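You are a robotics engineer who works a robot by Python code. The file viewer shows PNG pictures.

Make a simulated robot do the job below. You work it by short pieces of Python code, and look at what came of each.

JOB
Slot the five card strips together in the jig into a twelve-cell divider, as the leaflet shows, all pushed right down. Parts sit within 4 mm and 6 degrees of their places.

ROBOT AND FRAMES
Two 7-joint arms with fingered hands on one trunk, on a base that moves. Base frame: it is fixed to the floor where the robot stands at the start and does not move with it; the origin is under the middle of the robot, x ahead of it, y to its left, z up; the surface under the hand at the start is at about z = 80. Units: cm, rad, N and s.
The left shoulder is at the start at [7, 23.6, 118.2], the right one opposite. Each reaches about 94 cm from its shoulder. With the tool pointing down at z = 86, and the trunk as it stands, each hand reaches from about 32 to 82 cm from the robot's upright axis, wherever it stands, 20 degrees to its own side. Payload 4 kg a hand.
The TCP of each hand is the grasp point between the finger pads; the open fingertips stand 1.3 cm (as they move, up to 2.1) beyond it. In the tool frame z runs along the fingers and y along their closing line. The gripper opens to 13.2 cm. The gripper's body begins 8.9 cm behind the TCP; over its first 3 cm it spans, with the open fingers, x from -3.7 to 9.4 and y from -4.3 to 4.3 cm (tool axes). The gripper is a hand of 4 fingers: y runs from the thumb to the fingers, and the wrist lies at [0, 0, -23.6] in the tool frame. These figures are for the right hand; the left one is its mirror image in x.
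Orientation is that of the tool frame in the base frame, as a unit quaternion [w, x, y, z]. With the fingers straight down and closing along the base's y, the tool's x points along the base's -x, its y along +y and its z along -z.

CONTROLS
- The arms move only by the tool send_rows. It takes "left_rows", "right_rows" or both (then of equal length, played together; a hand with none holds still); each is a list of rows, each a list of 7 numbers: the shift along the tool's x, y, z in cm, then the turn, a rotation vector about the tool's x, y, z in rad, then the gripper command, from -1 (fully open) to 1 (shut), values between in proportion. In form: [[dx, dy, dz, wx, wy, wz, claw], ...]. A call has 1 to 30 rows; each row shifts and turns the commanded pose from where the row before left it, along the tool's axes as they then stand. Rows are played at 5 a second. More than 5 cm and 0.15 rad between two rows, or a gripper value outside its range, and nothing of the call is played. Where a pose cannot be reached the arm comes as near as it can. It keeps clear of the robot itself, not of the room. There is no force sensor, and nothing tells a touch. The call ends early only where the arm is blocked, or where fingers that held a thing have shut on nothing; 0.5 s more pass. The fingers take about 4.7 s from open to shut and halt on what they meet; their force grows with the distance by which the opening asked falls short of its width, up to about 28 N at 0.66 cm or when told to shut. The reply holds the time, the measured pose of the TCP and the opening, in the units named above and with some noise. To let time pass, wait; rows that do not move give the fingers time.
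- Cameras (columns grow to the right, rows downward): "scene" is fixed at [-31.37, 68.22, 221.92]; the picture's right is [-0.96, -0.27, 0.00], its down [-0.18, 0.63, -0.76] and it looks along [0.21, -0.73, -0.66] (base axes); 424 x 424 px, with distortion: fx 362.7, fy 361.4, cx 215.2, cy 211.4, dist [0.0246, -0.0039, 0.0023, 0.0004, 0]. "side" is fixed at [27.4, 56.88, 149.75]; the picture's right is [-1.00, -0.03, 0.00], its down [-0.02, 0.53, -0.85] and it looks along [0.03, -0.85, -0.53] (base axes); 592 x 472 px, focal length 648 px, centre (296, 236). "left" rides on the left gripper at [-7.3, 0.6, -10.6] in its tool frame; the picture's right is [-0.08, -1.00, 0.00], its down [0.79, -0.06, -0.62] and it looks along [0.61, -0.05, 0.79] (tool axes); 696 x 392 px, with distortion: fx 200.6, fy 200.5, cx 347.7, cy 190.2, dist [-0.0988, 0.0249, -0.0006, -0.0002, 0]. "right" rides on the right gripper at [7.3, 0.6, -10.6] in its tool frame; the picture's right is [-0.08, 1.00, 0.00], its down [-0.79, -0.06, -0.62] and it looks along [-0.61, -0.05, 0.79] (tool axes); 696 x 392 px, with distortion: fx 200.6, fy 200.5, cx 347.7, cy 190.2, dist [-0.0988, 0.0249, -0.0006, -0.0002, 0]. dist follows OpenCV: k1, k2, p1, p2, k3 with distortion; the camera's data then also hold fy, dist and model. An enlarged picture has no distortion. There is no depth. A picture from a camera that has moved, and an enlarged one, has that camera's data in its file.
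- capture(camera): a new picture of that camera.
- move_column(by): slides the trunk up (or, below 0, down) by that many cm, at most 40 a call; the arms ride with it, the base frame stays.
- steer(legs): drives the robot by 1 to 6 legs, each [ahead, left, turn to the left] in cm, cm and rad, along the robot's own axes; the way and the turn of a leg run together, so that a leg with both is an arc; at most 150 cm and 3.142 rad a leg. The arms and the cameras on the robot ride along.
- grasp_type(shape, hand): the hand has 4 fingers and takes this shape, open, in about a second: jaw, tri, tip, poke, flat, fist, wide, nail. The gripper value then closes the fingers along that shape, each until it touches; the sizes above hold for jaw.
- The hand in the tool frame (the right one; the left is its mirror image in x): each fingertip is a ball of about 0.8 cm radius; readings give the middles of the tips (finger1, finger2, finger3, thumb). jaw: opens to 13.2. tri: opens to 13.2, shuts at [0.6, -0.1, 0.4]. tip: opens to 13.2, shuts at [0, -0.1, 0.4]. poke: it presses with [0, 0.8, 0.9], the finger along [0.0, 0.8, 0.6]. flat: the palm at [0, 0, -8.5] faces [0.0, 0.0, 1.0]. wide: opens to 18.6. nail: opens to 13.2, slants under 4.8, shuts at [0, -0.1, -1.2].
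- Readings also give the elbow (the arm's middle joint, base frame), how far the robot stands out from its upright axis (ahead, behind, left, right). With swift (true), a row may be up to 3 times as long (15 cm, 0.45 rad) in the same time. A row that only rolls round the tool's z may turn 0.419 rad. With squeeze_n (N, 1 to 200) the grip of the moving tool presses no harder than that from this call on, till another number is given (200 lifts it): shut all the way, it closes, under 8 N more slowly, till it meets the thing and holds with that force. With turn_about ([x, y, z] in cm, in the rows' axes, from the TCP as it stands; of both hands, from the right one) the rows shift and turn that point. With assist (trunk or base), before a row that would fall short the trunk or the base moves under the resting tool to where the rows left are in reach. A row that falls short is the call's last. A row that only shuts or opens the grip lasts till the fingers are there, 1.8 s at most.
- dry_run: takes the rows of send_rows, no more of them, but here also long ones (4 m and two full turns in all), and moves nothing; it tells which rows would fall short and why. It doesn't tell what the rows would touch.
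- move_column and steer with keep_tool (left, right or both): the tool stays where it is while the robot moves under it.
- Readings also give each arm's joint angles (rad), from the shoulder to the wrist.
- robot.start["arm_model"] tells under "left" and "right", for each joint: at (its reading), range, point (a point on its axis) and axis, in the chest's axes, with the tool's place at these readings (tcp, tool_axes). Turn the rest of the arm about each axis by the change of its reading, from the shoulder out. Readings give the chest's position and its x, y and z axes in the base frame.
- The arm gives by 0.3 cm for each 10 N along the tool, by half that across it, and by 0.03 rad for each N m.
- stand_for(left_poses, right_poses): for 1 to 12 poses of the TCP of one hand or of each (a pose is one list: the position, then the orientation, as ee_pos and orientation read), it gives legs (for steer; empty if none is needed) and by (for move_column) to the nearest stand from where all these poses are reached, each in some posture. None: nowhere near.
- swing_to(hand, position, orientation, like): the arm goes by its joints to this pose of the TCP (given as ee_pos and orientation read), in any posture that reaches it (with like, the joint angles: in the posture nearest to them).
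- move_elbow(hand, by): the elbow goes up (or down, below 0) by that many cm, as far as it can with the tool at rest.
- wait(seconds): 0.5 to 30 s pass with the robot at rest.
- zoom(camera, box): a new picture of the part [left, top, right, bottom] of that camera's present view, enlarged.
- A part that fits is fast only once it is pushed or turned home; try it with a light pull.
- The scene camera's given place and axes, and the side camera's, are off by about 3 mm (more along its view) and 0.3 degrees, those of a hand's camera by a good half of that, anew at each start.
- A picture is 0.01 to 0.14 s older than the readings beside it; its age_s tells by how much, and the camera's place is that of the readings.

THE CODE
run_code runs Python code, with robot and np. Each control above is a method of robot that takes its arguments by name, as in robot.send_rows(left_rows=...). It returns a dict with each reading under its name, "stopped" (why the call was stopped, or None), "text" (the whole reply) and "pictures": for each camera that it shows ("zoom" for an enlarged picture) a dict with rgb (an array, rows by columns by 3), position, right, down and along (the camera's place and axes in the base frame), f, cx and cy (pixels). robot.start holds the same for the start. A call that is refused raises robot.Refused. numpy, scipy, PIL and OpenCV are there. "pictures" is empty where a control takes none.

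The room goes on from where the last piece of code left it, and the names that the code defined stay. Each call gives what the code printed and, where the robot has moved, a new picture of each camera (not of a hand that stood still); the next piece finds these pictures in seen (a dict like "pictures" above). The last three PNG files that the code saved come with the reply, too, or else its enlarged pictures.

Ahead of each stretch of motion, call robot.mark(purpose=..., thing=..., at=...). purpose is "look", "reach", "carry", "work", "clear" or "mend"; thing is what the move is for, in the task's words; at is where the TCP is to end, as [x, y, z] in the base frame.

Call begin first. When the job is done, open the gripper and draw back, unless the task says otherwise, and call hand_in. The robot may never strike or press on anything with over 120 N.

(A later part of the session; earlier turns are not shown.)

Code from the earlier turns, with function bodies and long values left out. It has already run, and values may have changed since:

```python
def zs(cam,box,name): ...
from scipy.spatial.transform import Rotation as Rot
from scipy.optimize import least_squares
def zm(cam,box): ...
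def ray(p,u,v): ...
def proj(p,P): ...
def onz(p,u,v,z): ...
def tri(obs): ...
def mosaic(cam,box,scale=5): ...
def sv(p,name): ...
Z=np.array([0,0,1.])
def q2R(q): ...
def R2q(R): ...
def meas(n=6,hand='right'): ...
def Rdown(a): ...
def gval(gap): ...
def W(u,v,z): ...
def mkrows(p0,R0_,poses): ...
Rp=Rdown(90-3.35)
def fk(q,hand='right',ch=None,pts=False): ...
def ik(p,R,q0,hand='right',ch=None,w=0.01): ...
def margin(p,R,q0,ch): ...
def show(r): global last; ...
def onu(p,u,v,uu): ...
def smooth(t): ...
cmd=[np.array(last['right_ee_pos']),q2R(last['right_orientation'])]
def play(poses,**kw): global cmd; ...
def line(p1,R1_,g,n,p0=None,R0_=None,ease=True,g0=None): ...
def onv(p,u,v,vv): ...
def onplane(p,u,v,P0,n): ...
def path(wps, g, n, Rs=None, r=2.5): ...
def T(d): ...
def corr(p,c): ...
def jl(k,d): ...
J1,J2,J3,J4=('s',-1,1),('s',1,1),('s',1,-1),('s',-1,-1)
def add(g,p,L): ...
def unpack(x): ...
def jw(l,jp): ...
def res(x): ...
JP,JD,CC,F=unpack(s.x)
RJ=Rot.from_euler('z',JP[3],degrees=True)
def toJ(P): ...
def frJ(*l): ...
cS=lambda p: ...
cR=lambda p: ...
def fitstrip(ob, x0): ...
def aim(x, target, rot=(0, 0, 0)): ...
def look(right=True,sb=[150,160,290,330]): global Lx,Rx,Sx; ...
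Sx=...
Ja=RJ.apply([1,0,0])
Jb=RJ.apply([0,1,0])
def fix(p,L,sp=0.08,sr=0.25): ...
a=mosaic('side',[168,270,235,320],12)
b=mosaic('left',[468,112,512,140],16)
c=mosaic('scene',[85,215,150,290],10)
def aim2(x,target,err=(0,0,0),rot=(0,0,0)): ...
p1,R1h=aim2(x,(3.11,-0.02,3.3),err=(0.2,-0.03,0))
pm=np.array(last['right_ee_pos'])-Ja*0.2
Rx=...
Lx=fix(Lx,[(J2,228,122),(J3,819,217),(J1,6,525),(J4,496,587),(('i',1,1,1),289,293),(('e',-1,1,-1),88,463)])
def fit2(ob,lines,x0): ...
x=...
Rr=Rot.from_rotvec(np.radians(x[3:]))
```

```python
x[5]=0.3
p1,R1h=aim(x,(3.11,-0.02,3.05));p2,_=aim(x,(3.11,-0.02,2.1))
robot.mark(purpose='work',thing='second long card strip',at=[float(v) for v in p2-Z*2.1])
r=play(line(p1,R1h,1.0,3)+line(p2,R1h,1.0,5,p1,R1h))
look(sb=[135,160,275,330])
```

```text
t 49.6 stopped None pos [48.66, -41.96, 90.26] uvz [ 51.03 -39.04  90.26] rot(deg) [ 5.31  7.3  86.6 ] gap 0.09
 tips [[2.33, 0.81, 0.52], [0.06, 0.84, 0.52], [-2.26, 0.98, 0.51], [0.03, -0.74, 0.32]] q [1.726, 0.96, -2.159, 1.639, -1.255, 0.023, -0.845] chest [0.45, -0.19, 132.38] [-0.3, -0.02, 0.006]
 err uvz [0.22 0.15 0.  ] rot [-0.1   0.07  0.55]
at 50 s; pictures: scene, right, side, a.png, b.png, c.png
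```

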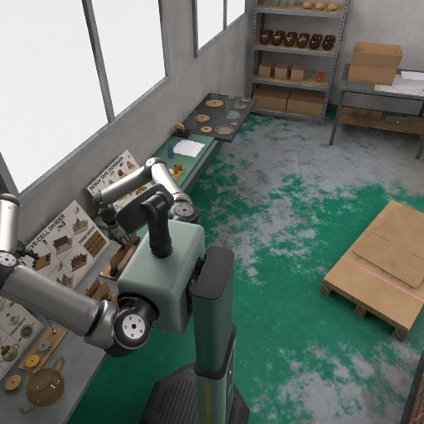

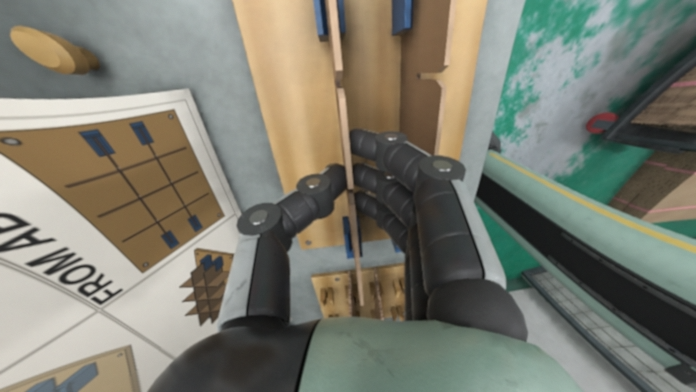

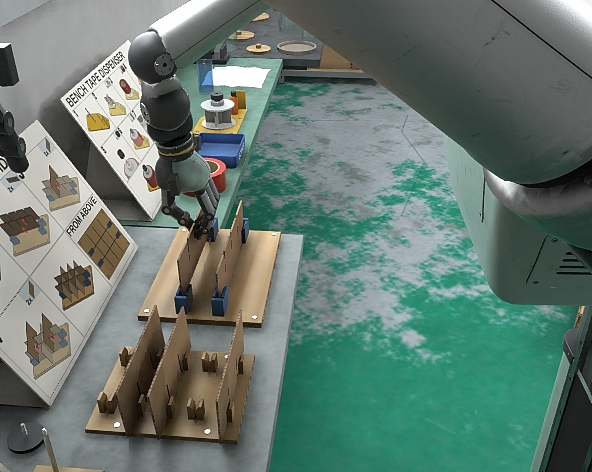

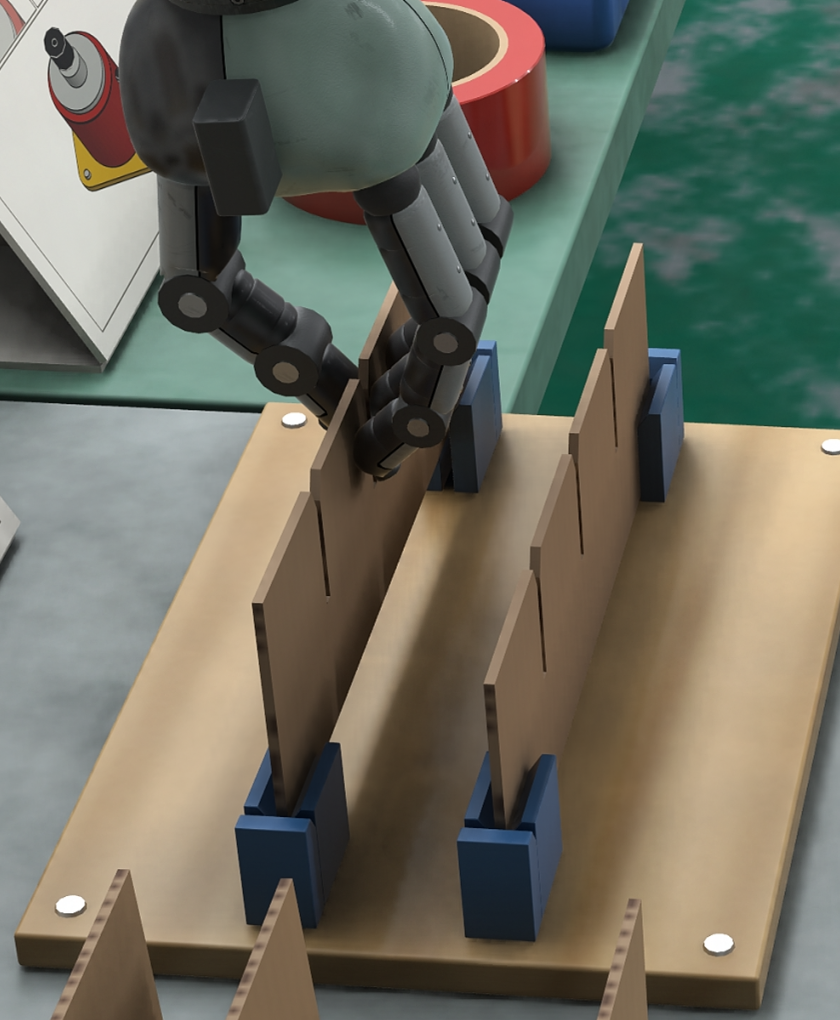

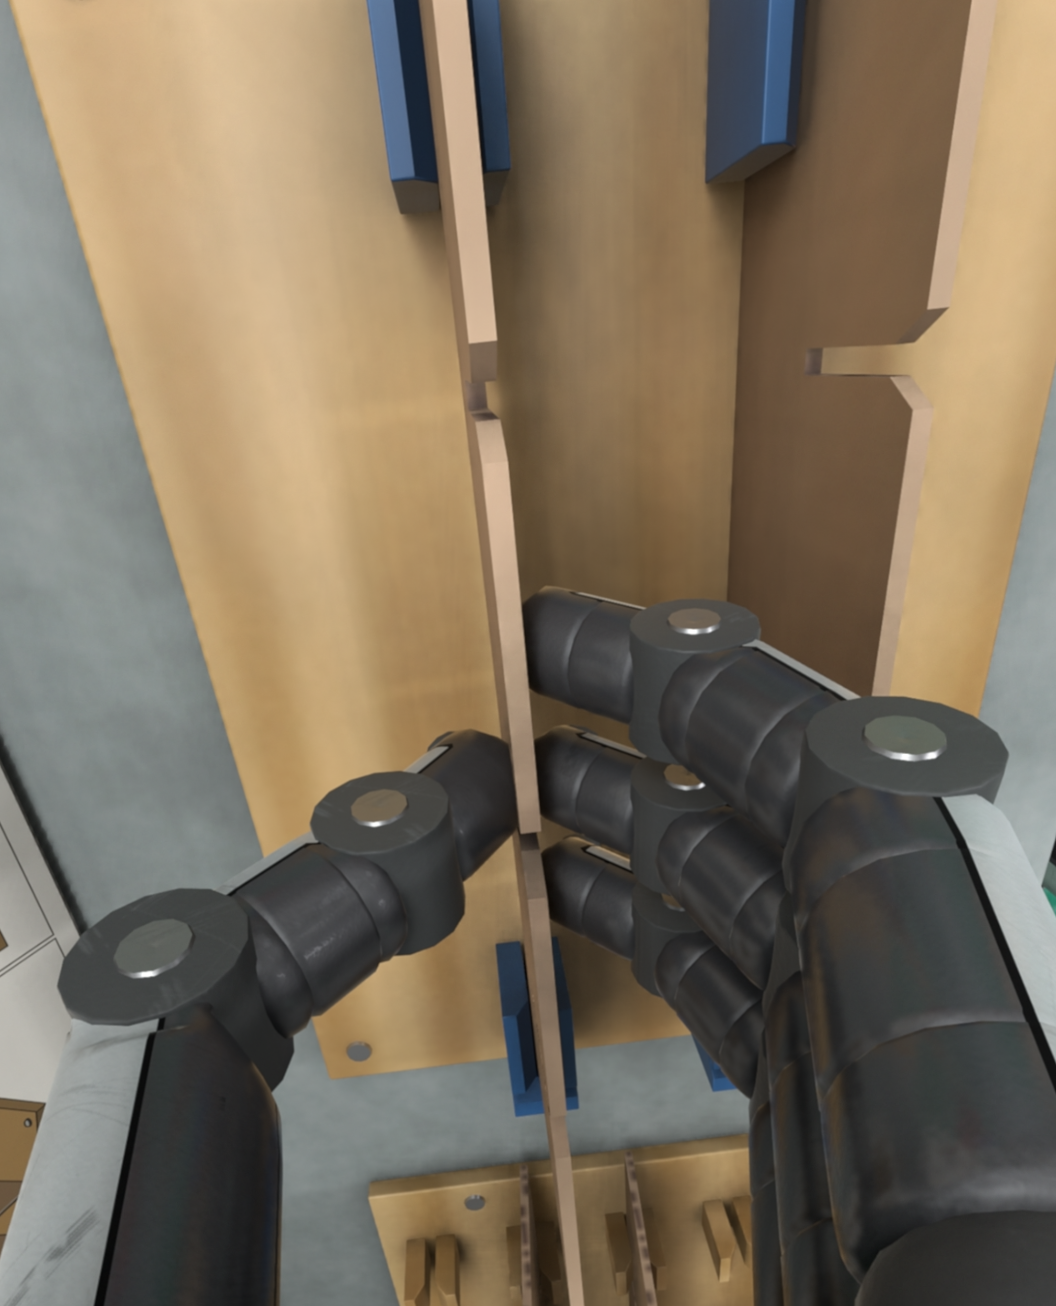

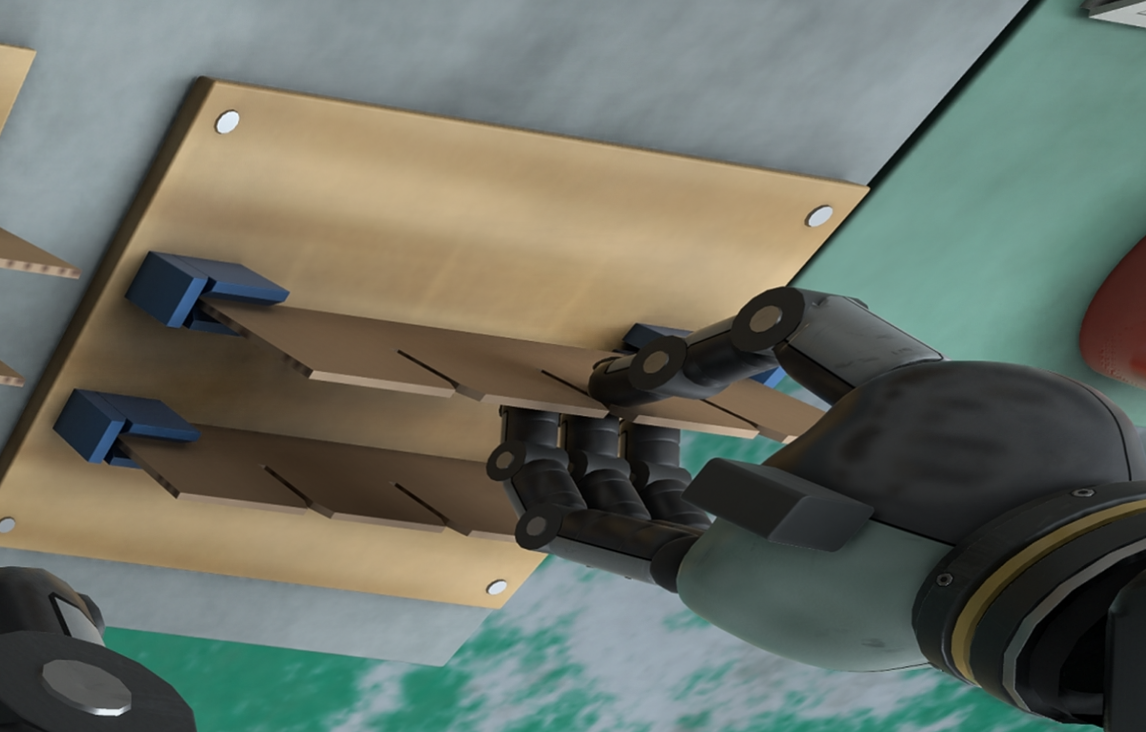

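```python
pd=cmd[0]-Z*2.3-Jb*0.06
r=play(line(pd,cmd[1],1.0,8))
look(sb=[135,160,275,330])
```

```text
t 51.4 stopped None pos [48.68, -42.32, 88.1] uvz [ 51.07 -39.4   88.1 ] rot(deg) [ 5.31  7.3  86.6 ] gap 0.09
 tips [[2.33, 0.81, 0.52], [0.06, 0.84, 0.52], [-2.35, 0.89, 0.51], [0.03, -0.74, 0.32]] q [1.703, 0.937, -2.201, 1.611, -1.194, 0.021, -0.845] chest [0.41, -0.15, 132.17] [-0.3, -0.02, 0.006]
 err uvz [ 0.26 -0.15  0.14] rot [-0.1   0.07  0.55]
at 51 s; pictures: scene, right, side, a.png, b.png, c.png
```

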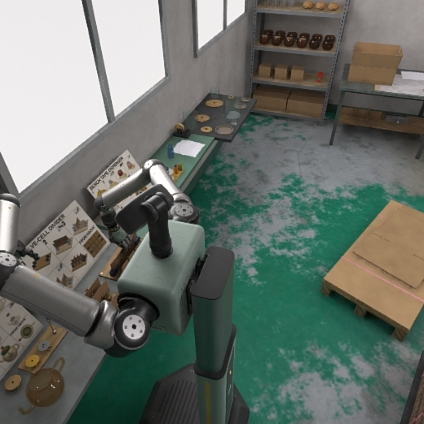

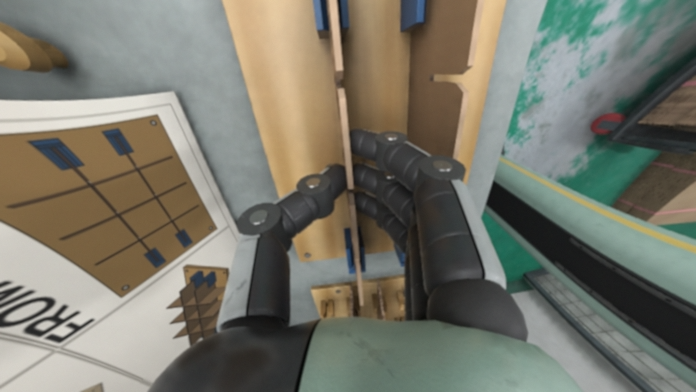

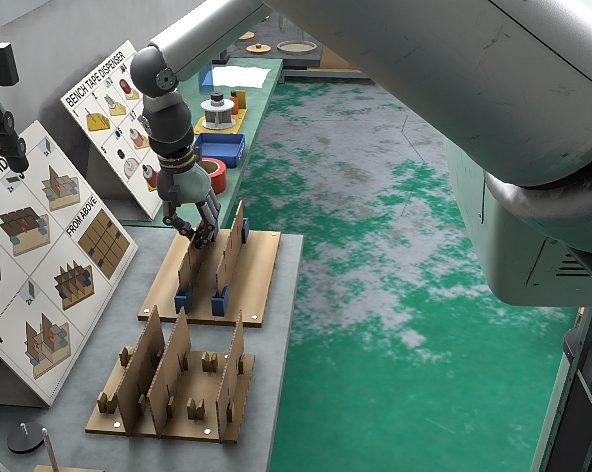

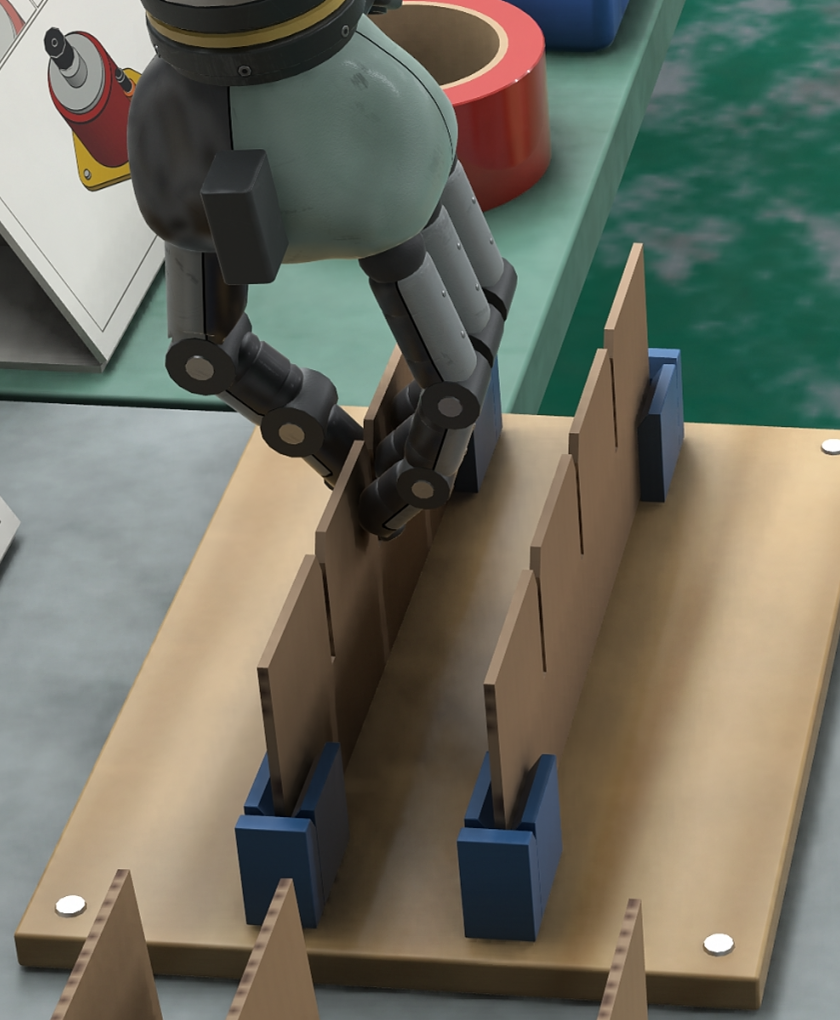

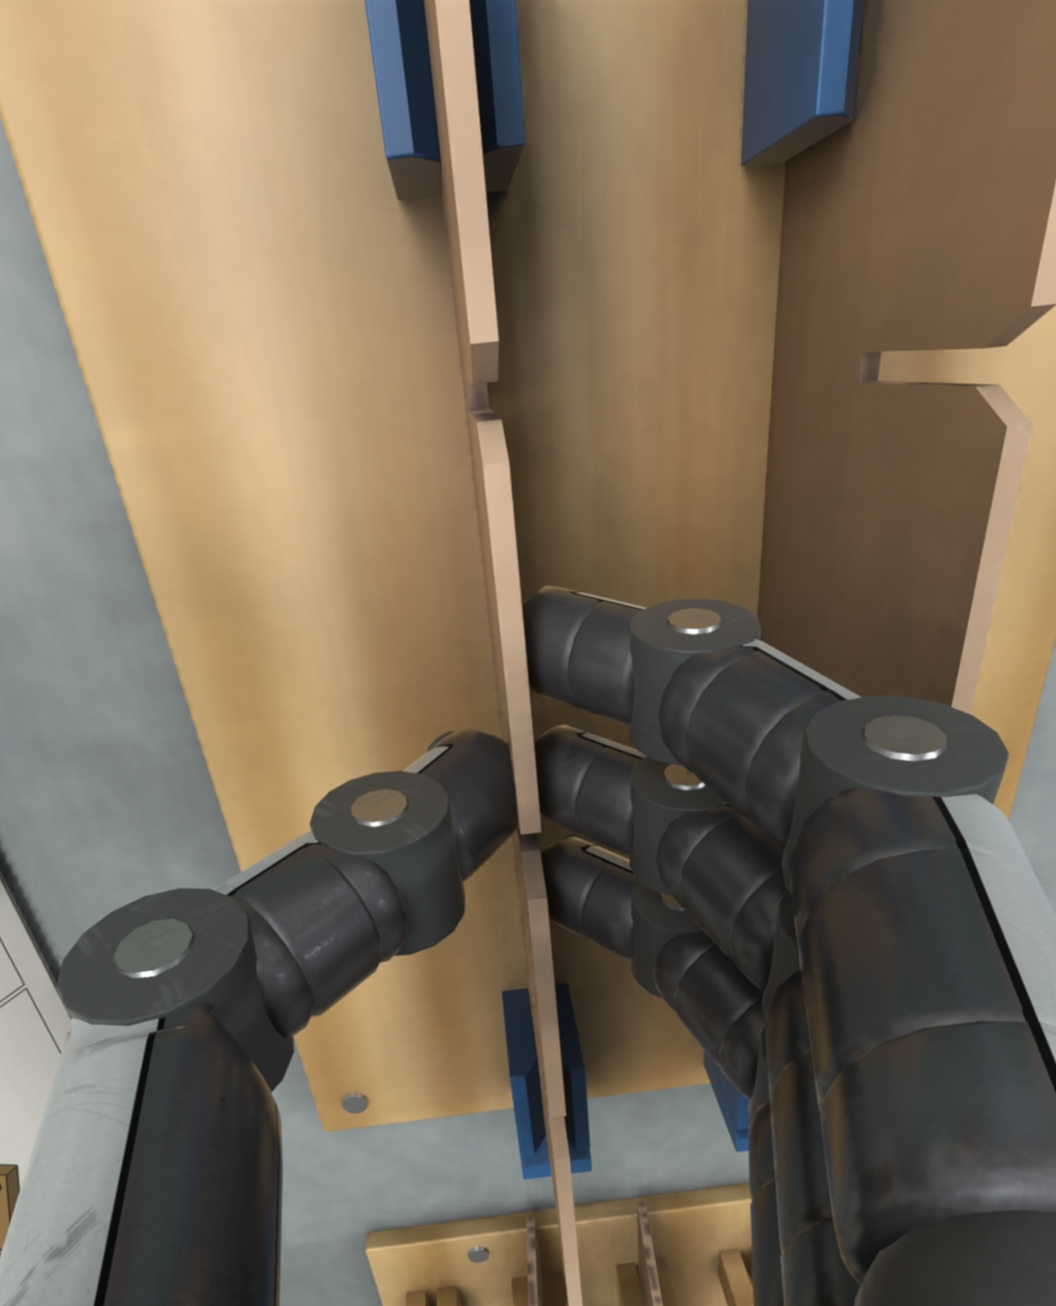

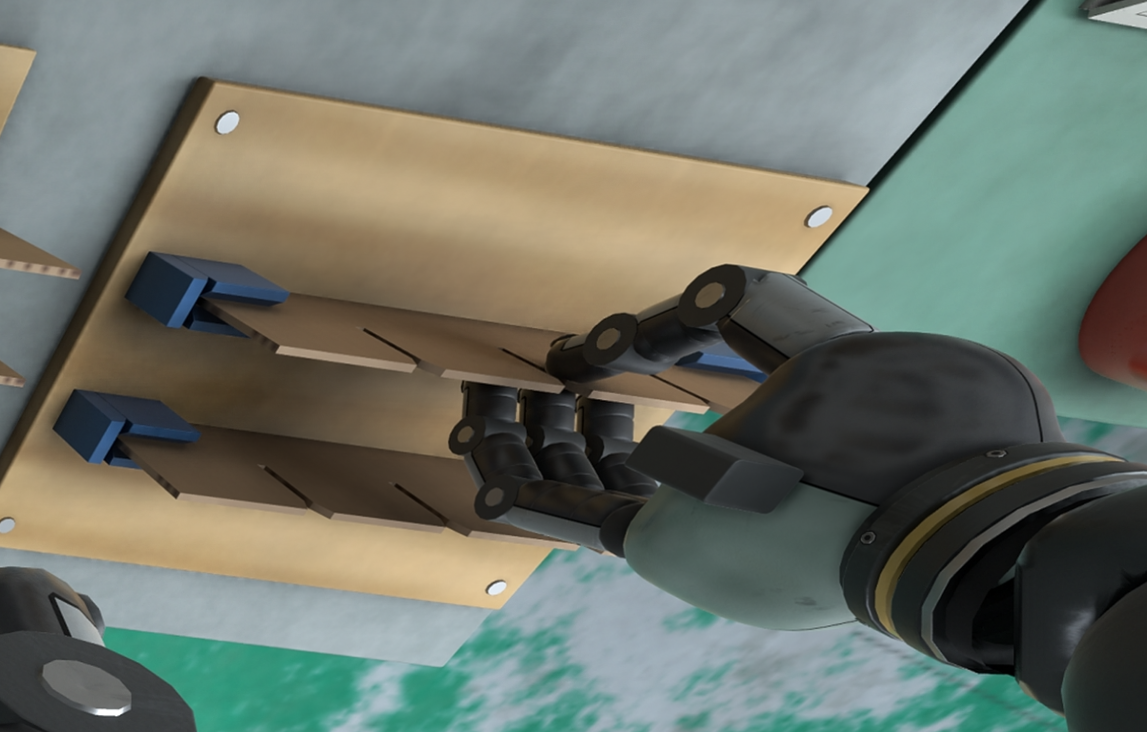

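```python
Rx=fix(Rx,[(('i',1,-1,1),386,158),(('i',1,-1,-1),525,144),(('e',1,1,1),524,1179),(('e',1,1,-1),591,1171),(('ib',-1,-1,1),742,167),(('i',-1,-1,1),816,116),(J2,355,1103)])
Lx=fix(Lx,[(J2,228,122),(J3,819,217),(J1,6,525),(J4,496,587),(('i',1,1,1),289,293),(('e',-1,1,-1),88,463)])
xA=fitstrip([(Sx,(0,12.44,8),263,668),(Lx,(0,12.44,8),277,350),(Sx,(0,6.82,8),310,555),(Lx,(0,6.82,8),414,368),(Sx,(0,5.62,8),320,532),(Lx,(0,5.62,8),444,372),(Lx,(0,-5.62,8),708,409),(Rx,(0,-6.82,8),484,343),(Rx,(0,-5.62,8),497,462),(Rx,(0,-.6,8),531,833),(Rx,(0,.6,8),541,897),(Rx,(0,6.82,8),563,1156)],[3.1,0,0,0,0,0,0])
assert abs(xA[2])<0.2 and abs(xA[3])<0.6
pd=cmd[0].copy()
robot.mark(purpose='clear',thing='second long card strip',at=[float(v) for v in pd+Z*5])
r=play([(pd,cmd[1],gval(2.0))])
pC=W(48.3,-8.45,90.8)
robot.mark(purpose='reach',thing='first short card strip',at=[float(v) for v in W(48.3,-8.45,88.35)])
r=play(path([pd+Z*6,pC+Z*3,pC],gval(2.0),20,(Rp,0.3,0.8),r=2.5))
Sx=cS(mosaic('side',[100,190,290,420],5));sv(Sx,'a.png')
Rx=cR(mosaic('right',[260,0,450,280],4));sv(Rx,'b.png')
```

```text
fix [ 0.07 -0.01 -0.07  0.03 -0.   -0.07] res [ 0.96  0.1  -0.43  0.6  -0.63  0.07  0.28 -0.57 -0.27 -1.29  0.12  0.02 -0.25  1.16]
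fix [ 0.05 -0.02 -0.01  0.01 -0.09 -0.01] res [-0.03  0.45 -0.56 -0.36 -0.13  0.6  -0.26  0.42  1.07 -0.24  0.15 -0.89]
strip pose [ 3.11 -0.13 -0.01 -0.15  0.36  0.06] res [ 0.12  0.49 -0.05 -0.08  1.42  0.06 -0.42  1.35  1.2   0.09 -1.61  1.44 -1.73  1.97  0.77 -1.53 -0.8   0.43  0.14 -0.47 -3.64  1.41 -1.22  1.01]
t 52.7 stopped None pos [48.67, -42.33, 88.05] uvz [ 51.06 -39.41  88.05] rot(deg) [ 5.23  7.38 86.68] gap 1.88
 tips [[2.25, 1.8, 0.55], [0.09, 1.68, 0.51], [-2.37, 1.76, 0.51], [-0.01, -1.92, 0.46]] q [1.702, 0.937, -2.201, 1.611, -1.194, 0.021, -0.846] chest [0.43, -0.16, 132.17] [-0.3, -0.02, 0.006]
 err uvz [ 0.25 -0.16  0.09] rot [-0.18 -0.    0.63]
t 57.0 stopped None pos [47.66, -11.31, 90.69] uvz [48.24 -8.51 90.69] rot(deg) [ 0.32  0.17 86.92] gap 1.91
 tips [[2.25, 1.8, 0.55], [-0.01, 1.83, 0.5], [-2.37, 1.76, 0.51], [-0.01, -1.92, 0.46]] q [1.625, 0.456, -1.965, 1.834, -1.201, -0.049, -0.155] chest [0.6, -0.09, 132.11] [-0.3, -0.02, 0.006]
 err uvz [-0.06 -0.06 -0.11] rot [-0.17  0.32  0.27]
at 57 s; pictures: scene, right, side, a.png, b.png
```

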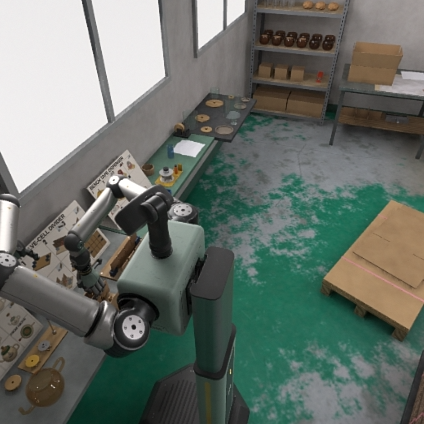

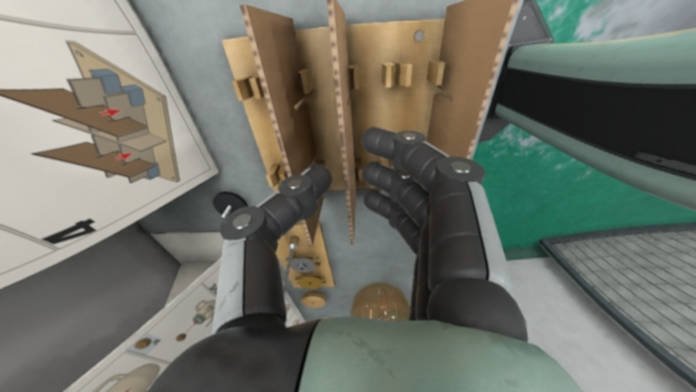

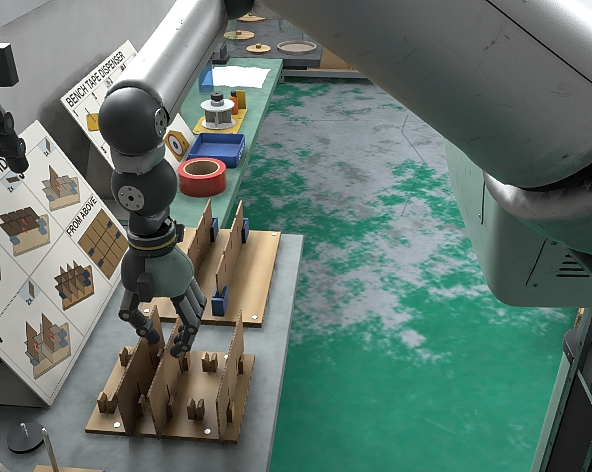

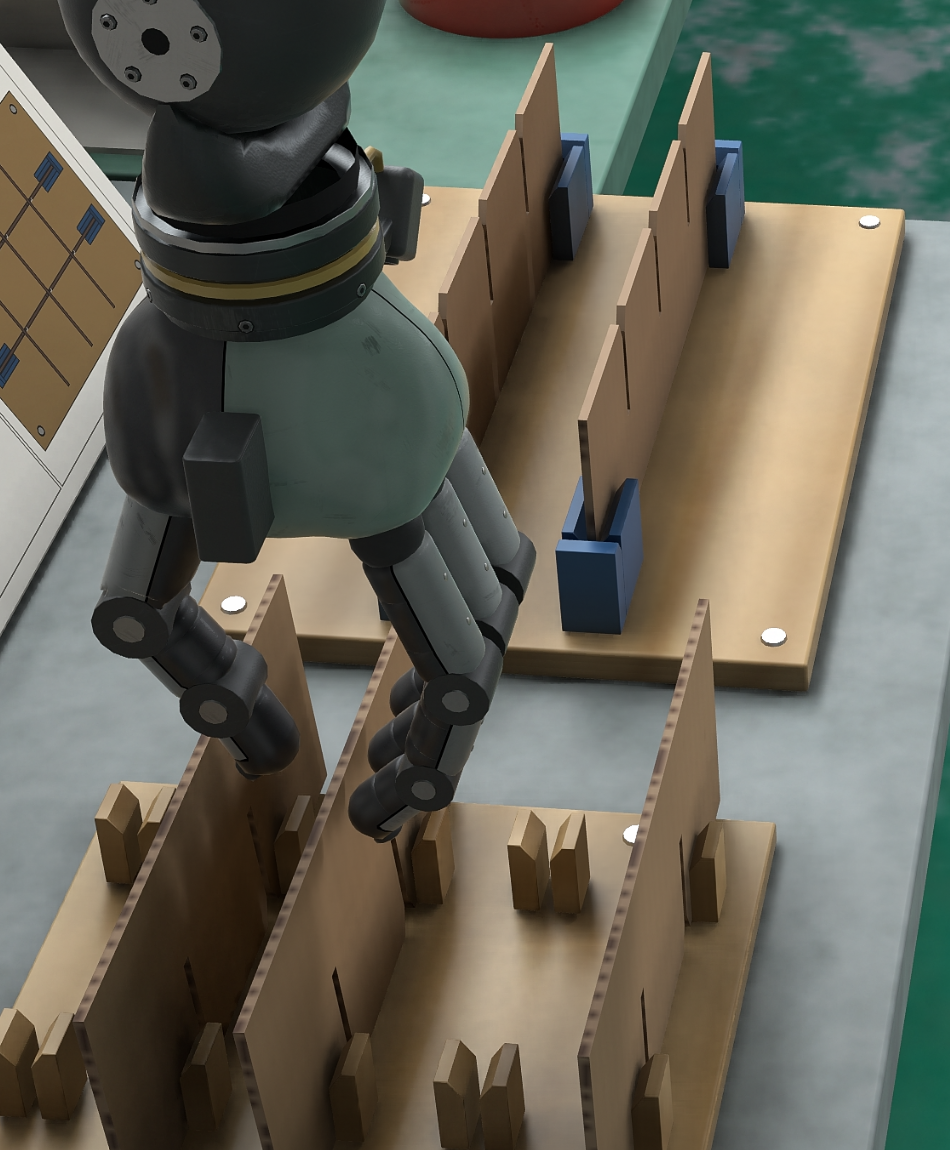

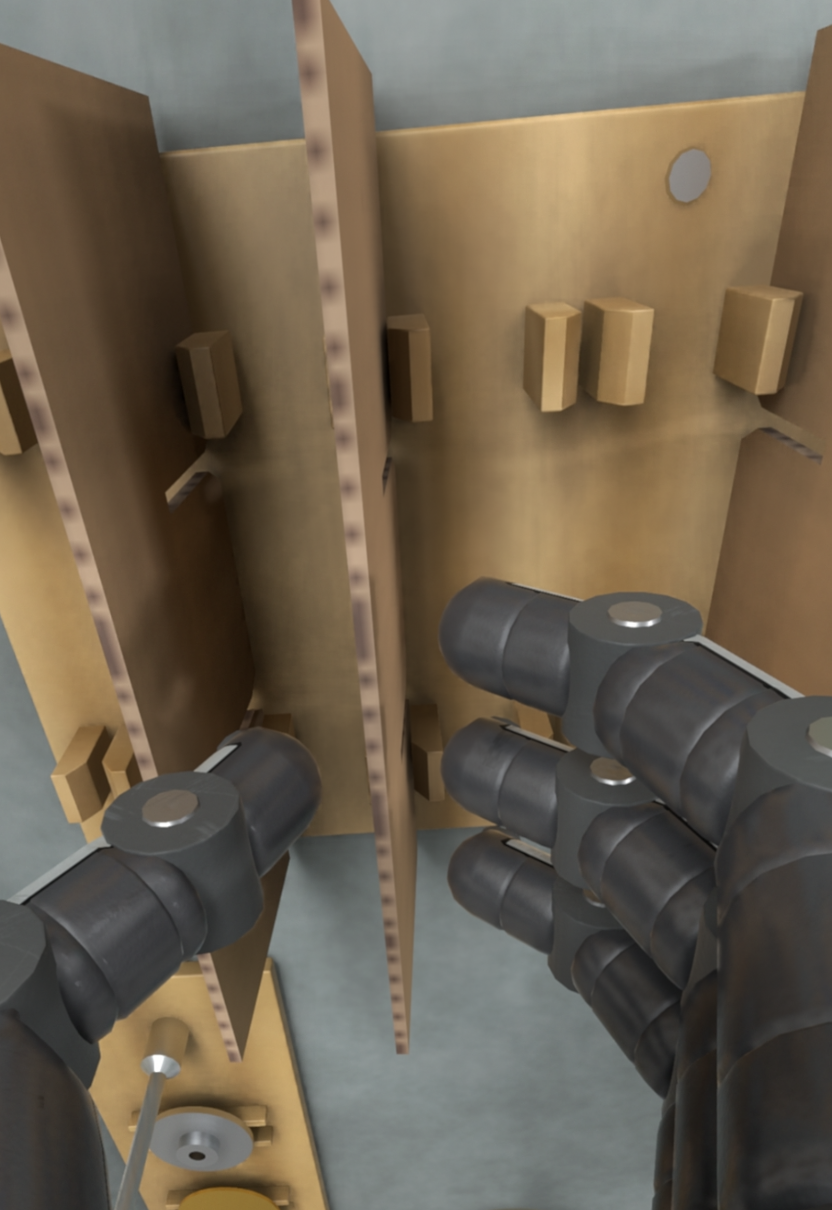

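```python
pg=W(48.15,-8.42,88.3)
r=play(line(pg,Rp,gval(1.5),5)+[(pg,Rp,1.0)]*2)
Rc=Rdown(-3.85)*Rot.from_euler('x',-4.5,degrees=True)
tgt=frJ(0,0.1,8+7.5+1.2)
robot.mark(purpose='carry',thing='first short card strip',at=[float(v) for v in frJ(0,0.1,9.2)])
ps=path([W(48.15,-8.42,101),np.r_[tgt[:2],101],tgt],1.0,30,(Rc,0.34,0.8),r=[3.5,2.0])
print(robot.dry_run(right_rows=mkrows(*cmd,ps))['text'])
print([round(float(p[0][2]),1) for p in ps])
r=play(ps)
def look2():
    global Sx,Rx,Lx
    Sx=cS(mosaic('side',[140,160,290,325],6));sv(Sx,'a.png')
    Rx=cR(mosaic('right',[200,0,500,290],4));sv(Rx,'b.png')
    Lx=corr(mosaic('left',[455,85,620,195],6),CC['L6']);sv(Lx,'c.png')
look2()
```

```text
t 59.9 stopped None pos [47.43, -11.25, 88.28] uvz [48.01 -8.46 88.28] rot(deg) [ 0.32  0.17 86.84] gap 0.02
 tips [[2.29, 0.66, 0.44], [-0.01, 0.72, 0.55], [-2.26, 0.69, 0.44], [-0.01, -0.92, 0.26]] q [1.58, 0.442, -1.984, 1.798, -1.169, -0.084, -0.178] chest [0.57, -0.09, 132.12] [-0.3, -0.02, 0.006]
 err uvz [-0.14 -0.04 -0.02] rot [-0.17  0.32  0.19]
every row is in reach
right fingertips at the last pose, as now bent (base frame): [[43.3, -40.3, 97.5], [45.6, -40.5, 97.5], [47.9, -40.6, 97.5], [45.5, -42.1, 97.6]]
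[88.4, 88.9, 89.5, 90.4, 91.5, 92.9, 94.3, 96.0, 97.7, 99.6, 100.8, 101.0, 101.0, 101.0, 101.0, 101.0, 101.0, 101.0, 101.0, 101.0, 101.0, 101.0, 101.0, 101.0, 100.8, 100.0, 99.2, 98.5, 98.1, 98.0]
t 66.1 stopped None pos [45.52, -41.36, 97.83] uvz [ 47.86 -38.63  97.83] rot(deg) [ 4.59  0.02 -3.44] gap 0.02
 tips [[2.37, 0.57, 0.5], [-0.01, 0.72, 0.55], [-2.26, 0.69, 0.44], [-0.01, -0.92, 0.26]] q [1.927, 1.257, -2.098, 1.887, -1.309, 0.105, 0.672] chest [0.46, -0.31, 132.18] [-0.3, -0.02, 0.006]
 err uvz [ 0.13 -0.13 -0.12] rot [0.09 0.02 0.41]
at 66 s; pictures: scene, right, side, a.png, b.png, c.png
```

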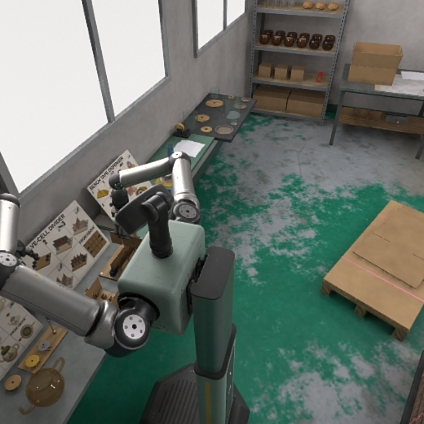

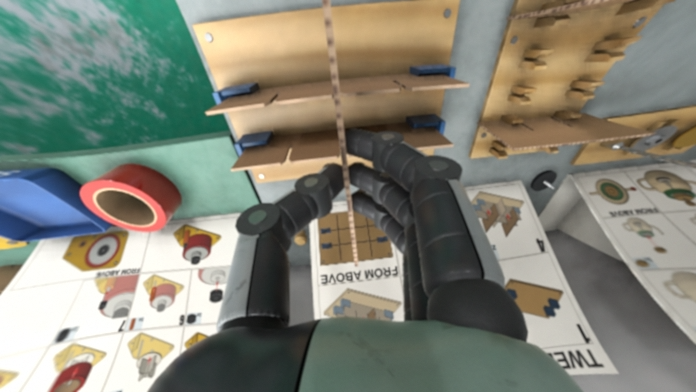

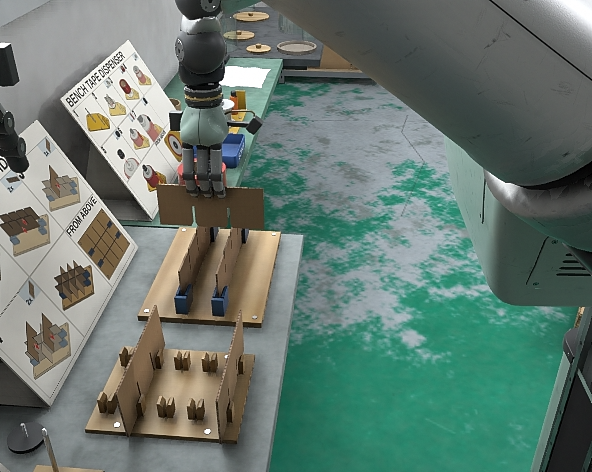

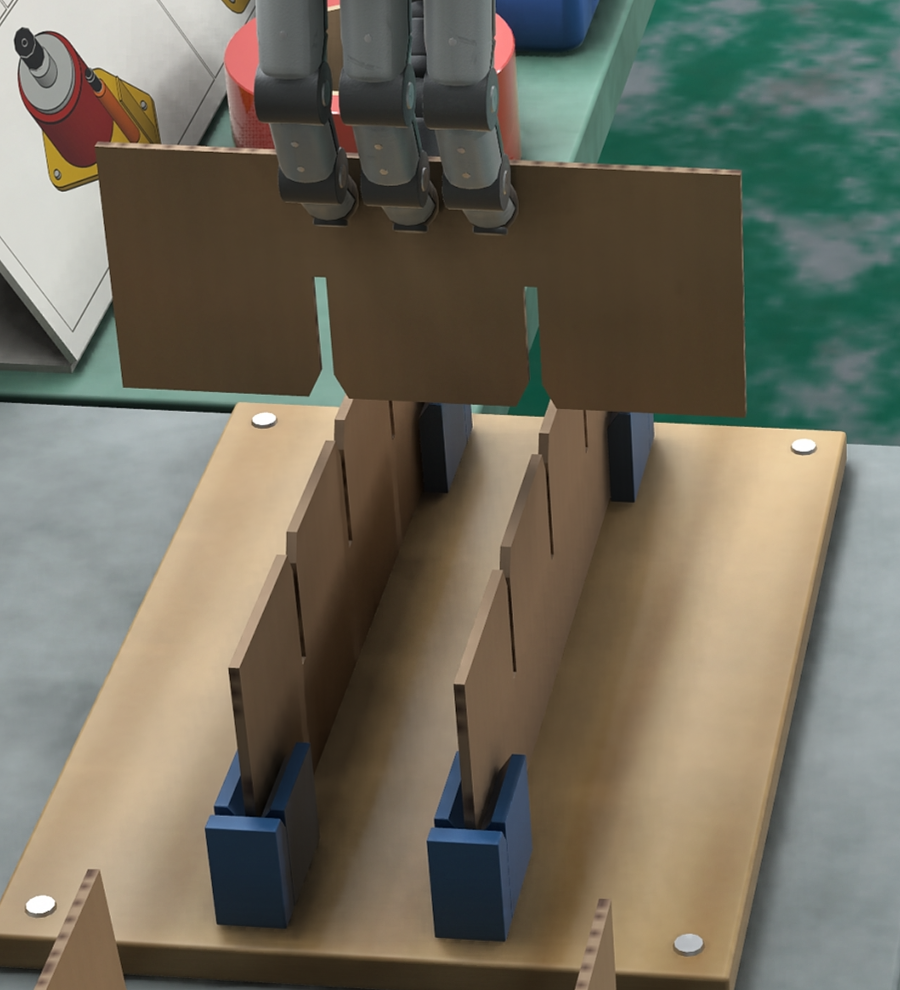

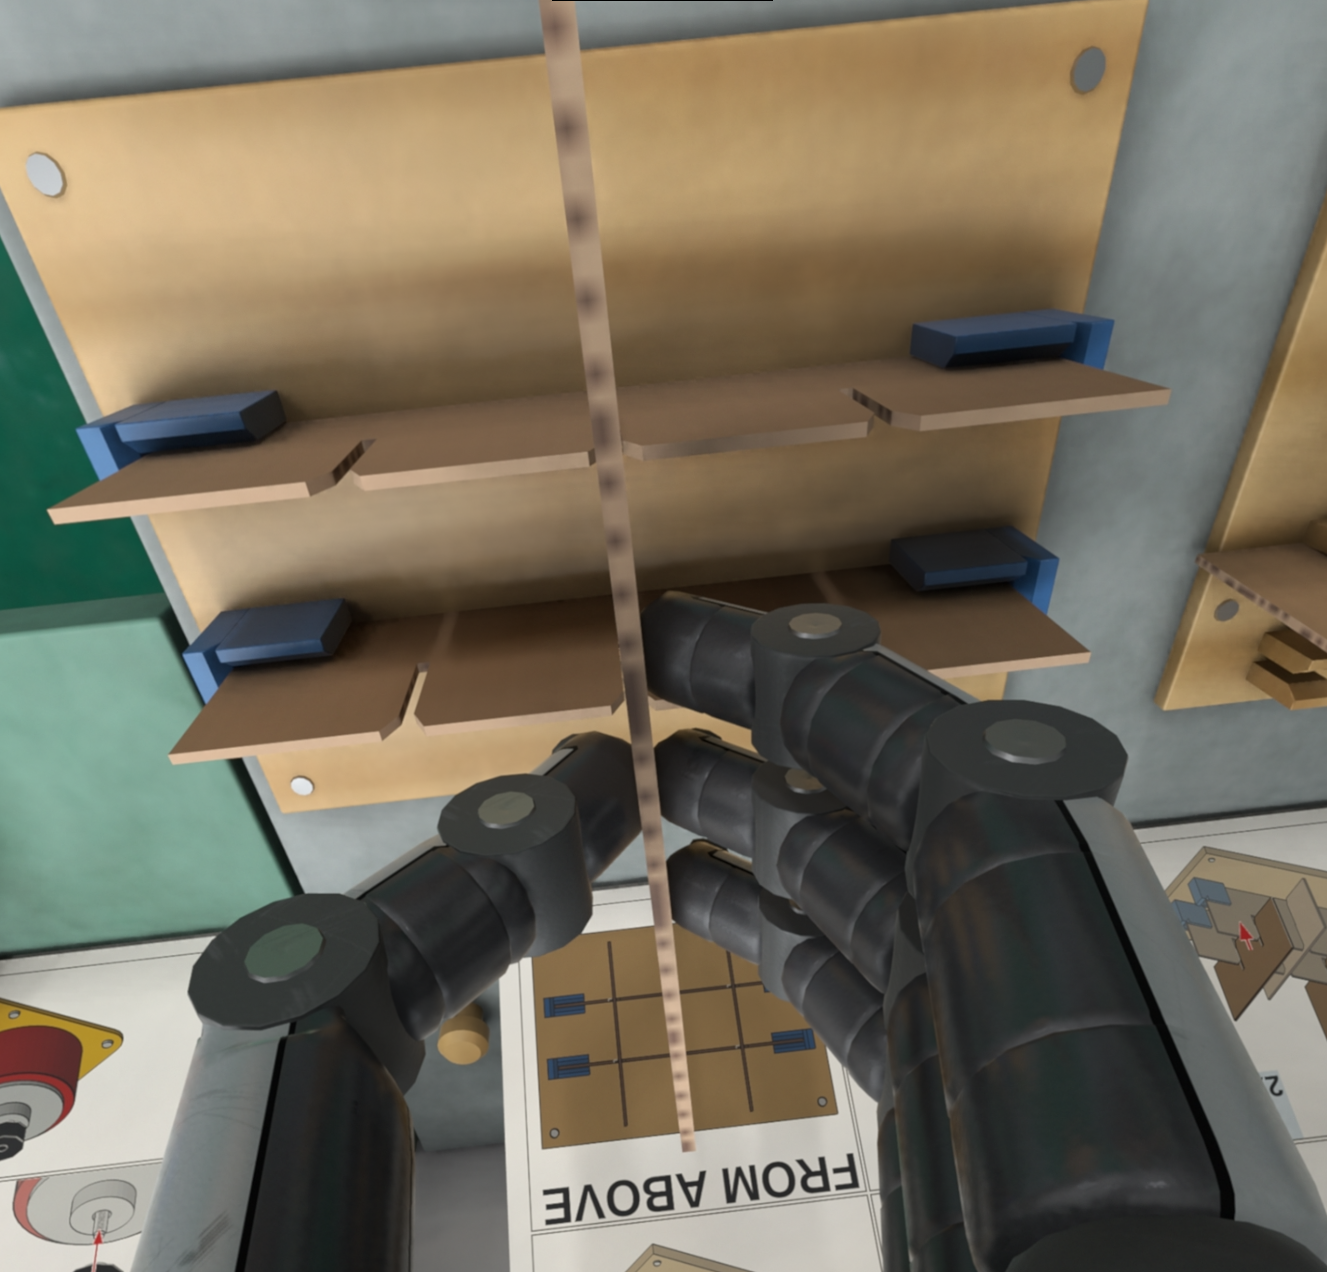

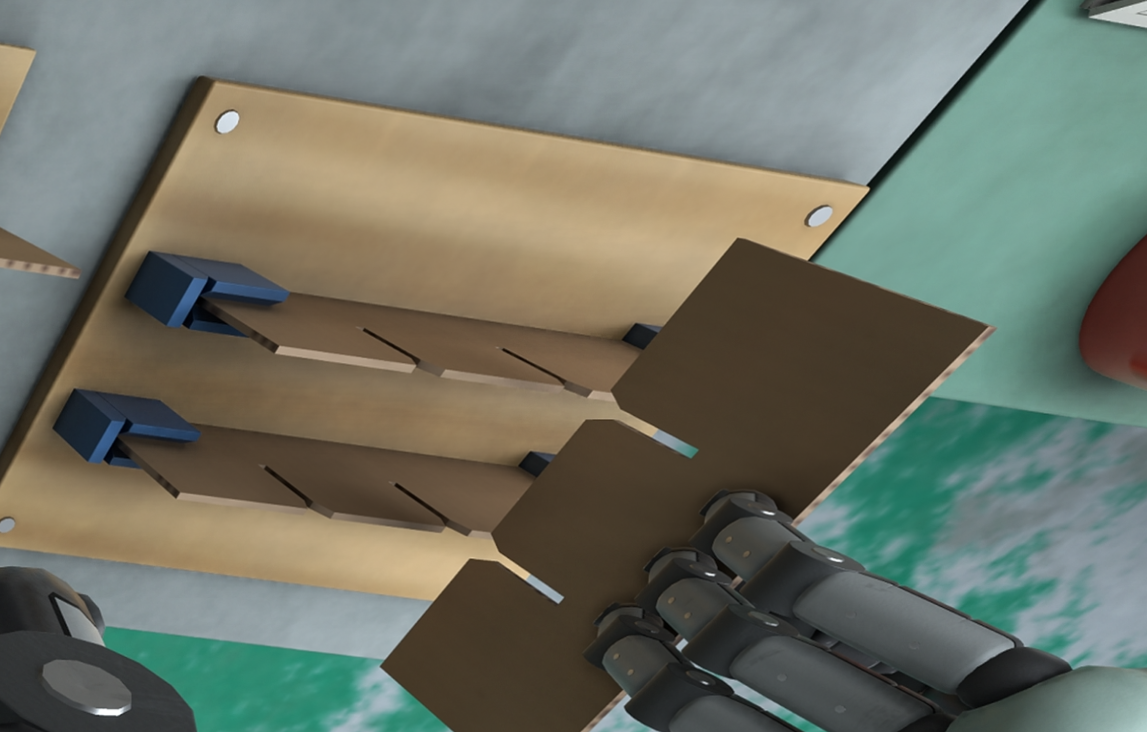

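```python
Rx=fix(Rx,[(J1,1088,70),(J4,45,174),(J3,302,786),(('e',-1,1,-1),1114,320),(('e',1,1,-1),1058,558),(('e',-1,-1,-1),77,429),(('e',1,-1,-1),183,654)])
Lx=fix(Lx,[(J2,228,122),(J3,819,217),(J1,6,525),(('i',1,1,1),289,293),(('e',-1,1,-1),88,463)])
h=9.32
x=fit2([(Sx,(h,.15,0),123,387),(Sx,(-h,.15,0),744,417),(Sx,(h,.15,8),96,147),(Sx,(-h,.15,8),739,175),(Sx,(3.11,.15,4),319,277),(Sx,(-3.11,.15,4),531,287),(Lx,(h,.15,0),738,238),(Lx,(-h,.15,0),380,665),(Lx,(h,.15,8),989,325),(Rx,(h,0,8),689,1151)],
[(Rx,(h,0,8),(-h,0,8),557,0),(Rx,(h,0,8),(-h,0,8),609,470)],[0,0,9,0,0,0,0])
xA=fitstrip([(Sx,(0,12.44,8),234,668),(Lx,(0,12.44,8),276,350),(Sx,(0,6.82,8),281,555),(Sx,(0,5.62,8),291,532),(Sx,(0,.6,8),330,441),(Sx,(0,-.6,8),339,419),(Rx,(0,12.44,8),1089,657),(Rx,(0,-12.44,8),171,758),(Rx,(0,-6.82,8),383,736),(Rx,(0,-5.62,8),428,730),(Rx,(0,-.6,8),612,711)],[3.1,0,0,0,0,0,0])
xD=fitstrip([(Sx,(0,12.44,8),460,684),(Lx,(0,12.44,8),177,495),(Sx,(0,6.82,8),498,570),(Sx,(0,5.62,8),506,547),(Sx,(0,.6,8),536,455),(Sx,(0,-.6,8),544,433),(Rx,(0,12.44,8),1168,396),(Rx,(0,-12.44,8),51,517),(Rx,(0,-6.82,8),308,489),(Rx,(0,-5.62,8),363,483),(Rx,(0,-.6,8),589,459),(Rx,(0,.6,8),643,452),(Rx,(0,5.62,8),866,429),(Rx,(0,6.82,8),920,423)],[-3.1,0,0,0,0,0,0])
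def tops(xx): return np.array([xx[:3]+Rot.from_rotvec(np.radians(xx[3:])).apply((0,b,8)) for b in (-6.22,0,6.22)])
print(tops(xA));print(tops(xD));print(toJ(last['right_ee_pos']))
```

```text
fix [0.03 0.02 0.01 0.09 0.16 0.03] res [ 0.67  0.27 -0.58  0.38  0.07 -0.21 -0.68  0.17  0.48 -0.36 -0.04 -0.06  0.37 -0.29]
fix [ 0.02 -0.01 -0.02  0.01 -0.02  0.02] res [-0.09  0.22 -0.34 -0.02 -0.5   0.84  1.07 -0.25 -0.09 -0.76]
strip pose [ 0.08 -0.08  9.23  0.62 -0.38  0.66] res [-0.25  0.05  0.57 -0.08 -1.39 -0.71  0.47 -0.38 -0.65  1.51 -1.38  1.23  0.69  0.06  0.4   1.7   1.55  2.15  0.01 -2.37  0.91 -1.46]
strip pose [ 3.15 -0.09 -0.02 -0.02 -0.   -0.01] res [-1.34  0.1   1.1  -0.1   0.25  0.04  0.09  0.14  0.38 -0.28  0.35  0.85  0.54 -0.61  0.69  1.13 -0.85 -0.43 -1.15  0.57  0.93 -1.26]
strip pose [-3.12  0.06 -0.03 -0.09  0.09  0.07] res [-0.88  0.82  1.29  1.05 -0.11  0.17 -0.26 -0.04  1.07 -0.69  0.22  0.16 -0.59 -0.12  0.45 -0.04  0.19  0.1  -0.35  0.19  0.12 -0.38 -0.06  0.78
  0.75 -0.5  -0.07 -0.27]
[[ 3.15 -6.31  7.98]
 [ 3.15 -0.09  7.98]
 [ 3.15  6.13  7.98]]
[[-3.1  -6.14  7.98]
 [-3.11  0.08  7.97]
 [-3.12  6.3   7.96]]
[ 0.13 -0.03 16.58]
at 66 s; pictures: none, as the robot has not moved
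```

```python
rot=(0,0,-0.8)
p1,R1h=aim(x,(0.0,-0.01,8.2),rot);p2,_=aim(x,(0.0,-0.01,4.6),rot)
robot.mark(purpose='work',thing='first short card strip',at=[float(v) for v in p2-Z*3])
r=play(line(p1,R1h,1.0,4)+line(p2,R1h,1.0,12,p1,R1h))
look2()
```

```text
t 69.6 stopped None pos [45.4, -41.04, 93.24] uvz [ 47.72 -38.32  93.24] rot(deg) [ 3.99  0.63 -4.91] gap 0.02
 tips [[2.37, 0.57, 0.5], [-0.01, 0.72, 0.55], [-2.26, 0.69, 0.44], [-0.01, -0.92, 0.26]] q [1.812, 1.225, -2.117, 1.85, -1.203, 0.049, 0.689] chest [0.47, -0.3, 132.18] [-0.3, -0.02, 0.006]
 err uvz [ 0.02  0.03 -0.08] rot [0.12 0.26 0.4 ]
at 70 s; pictures: scene, right, side, a.png, b.png, c.png
```

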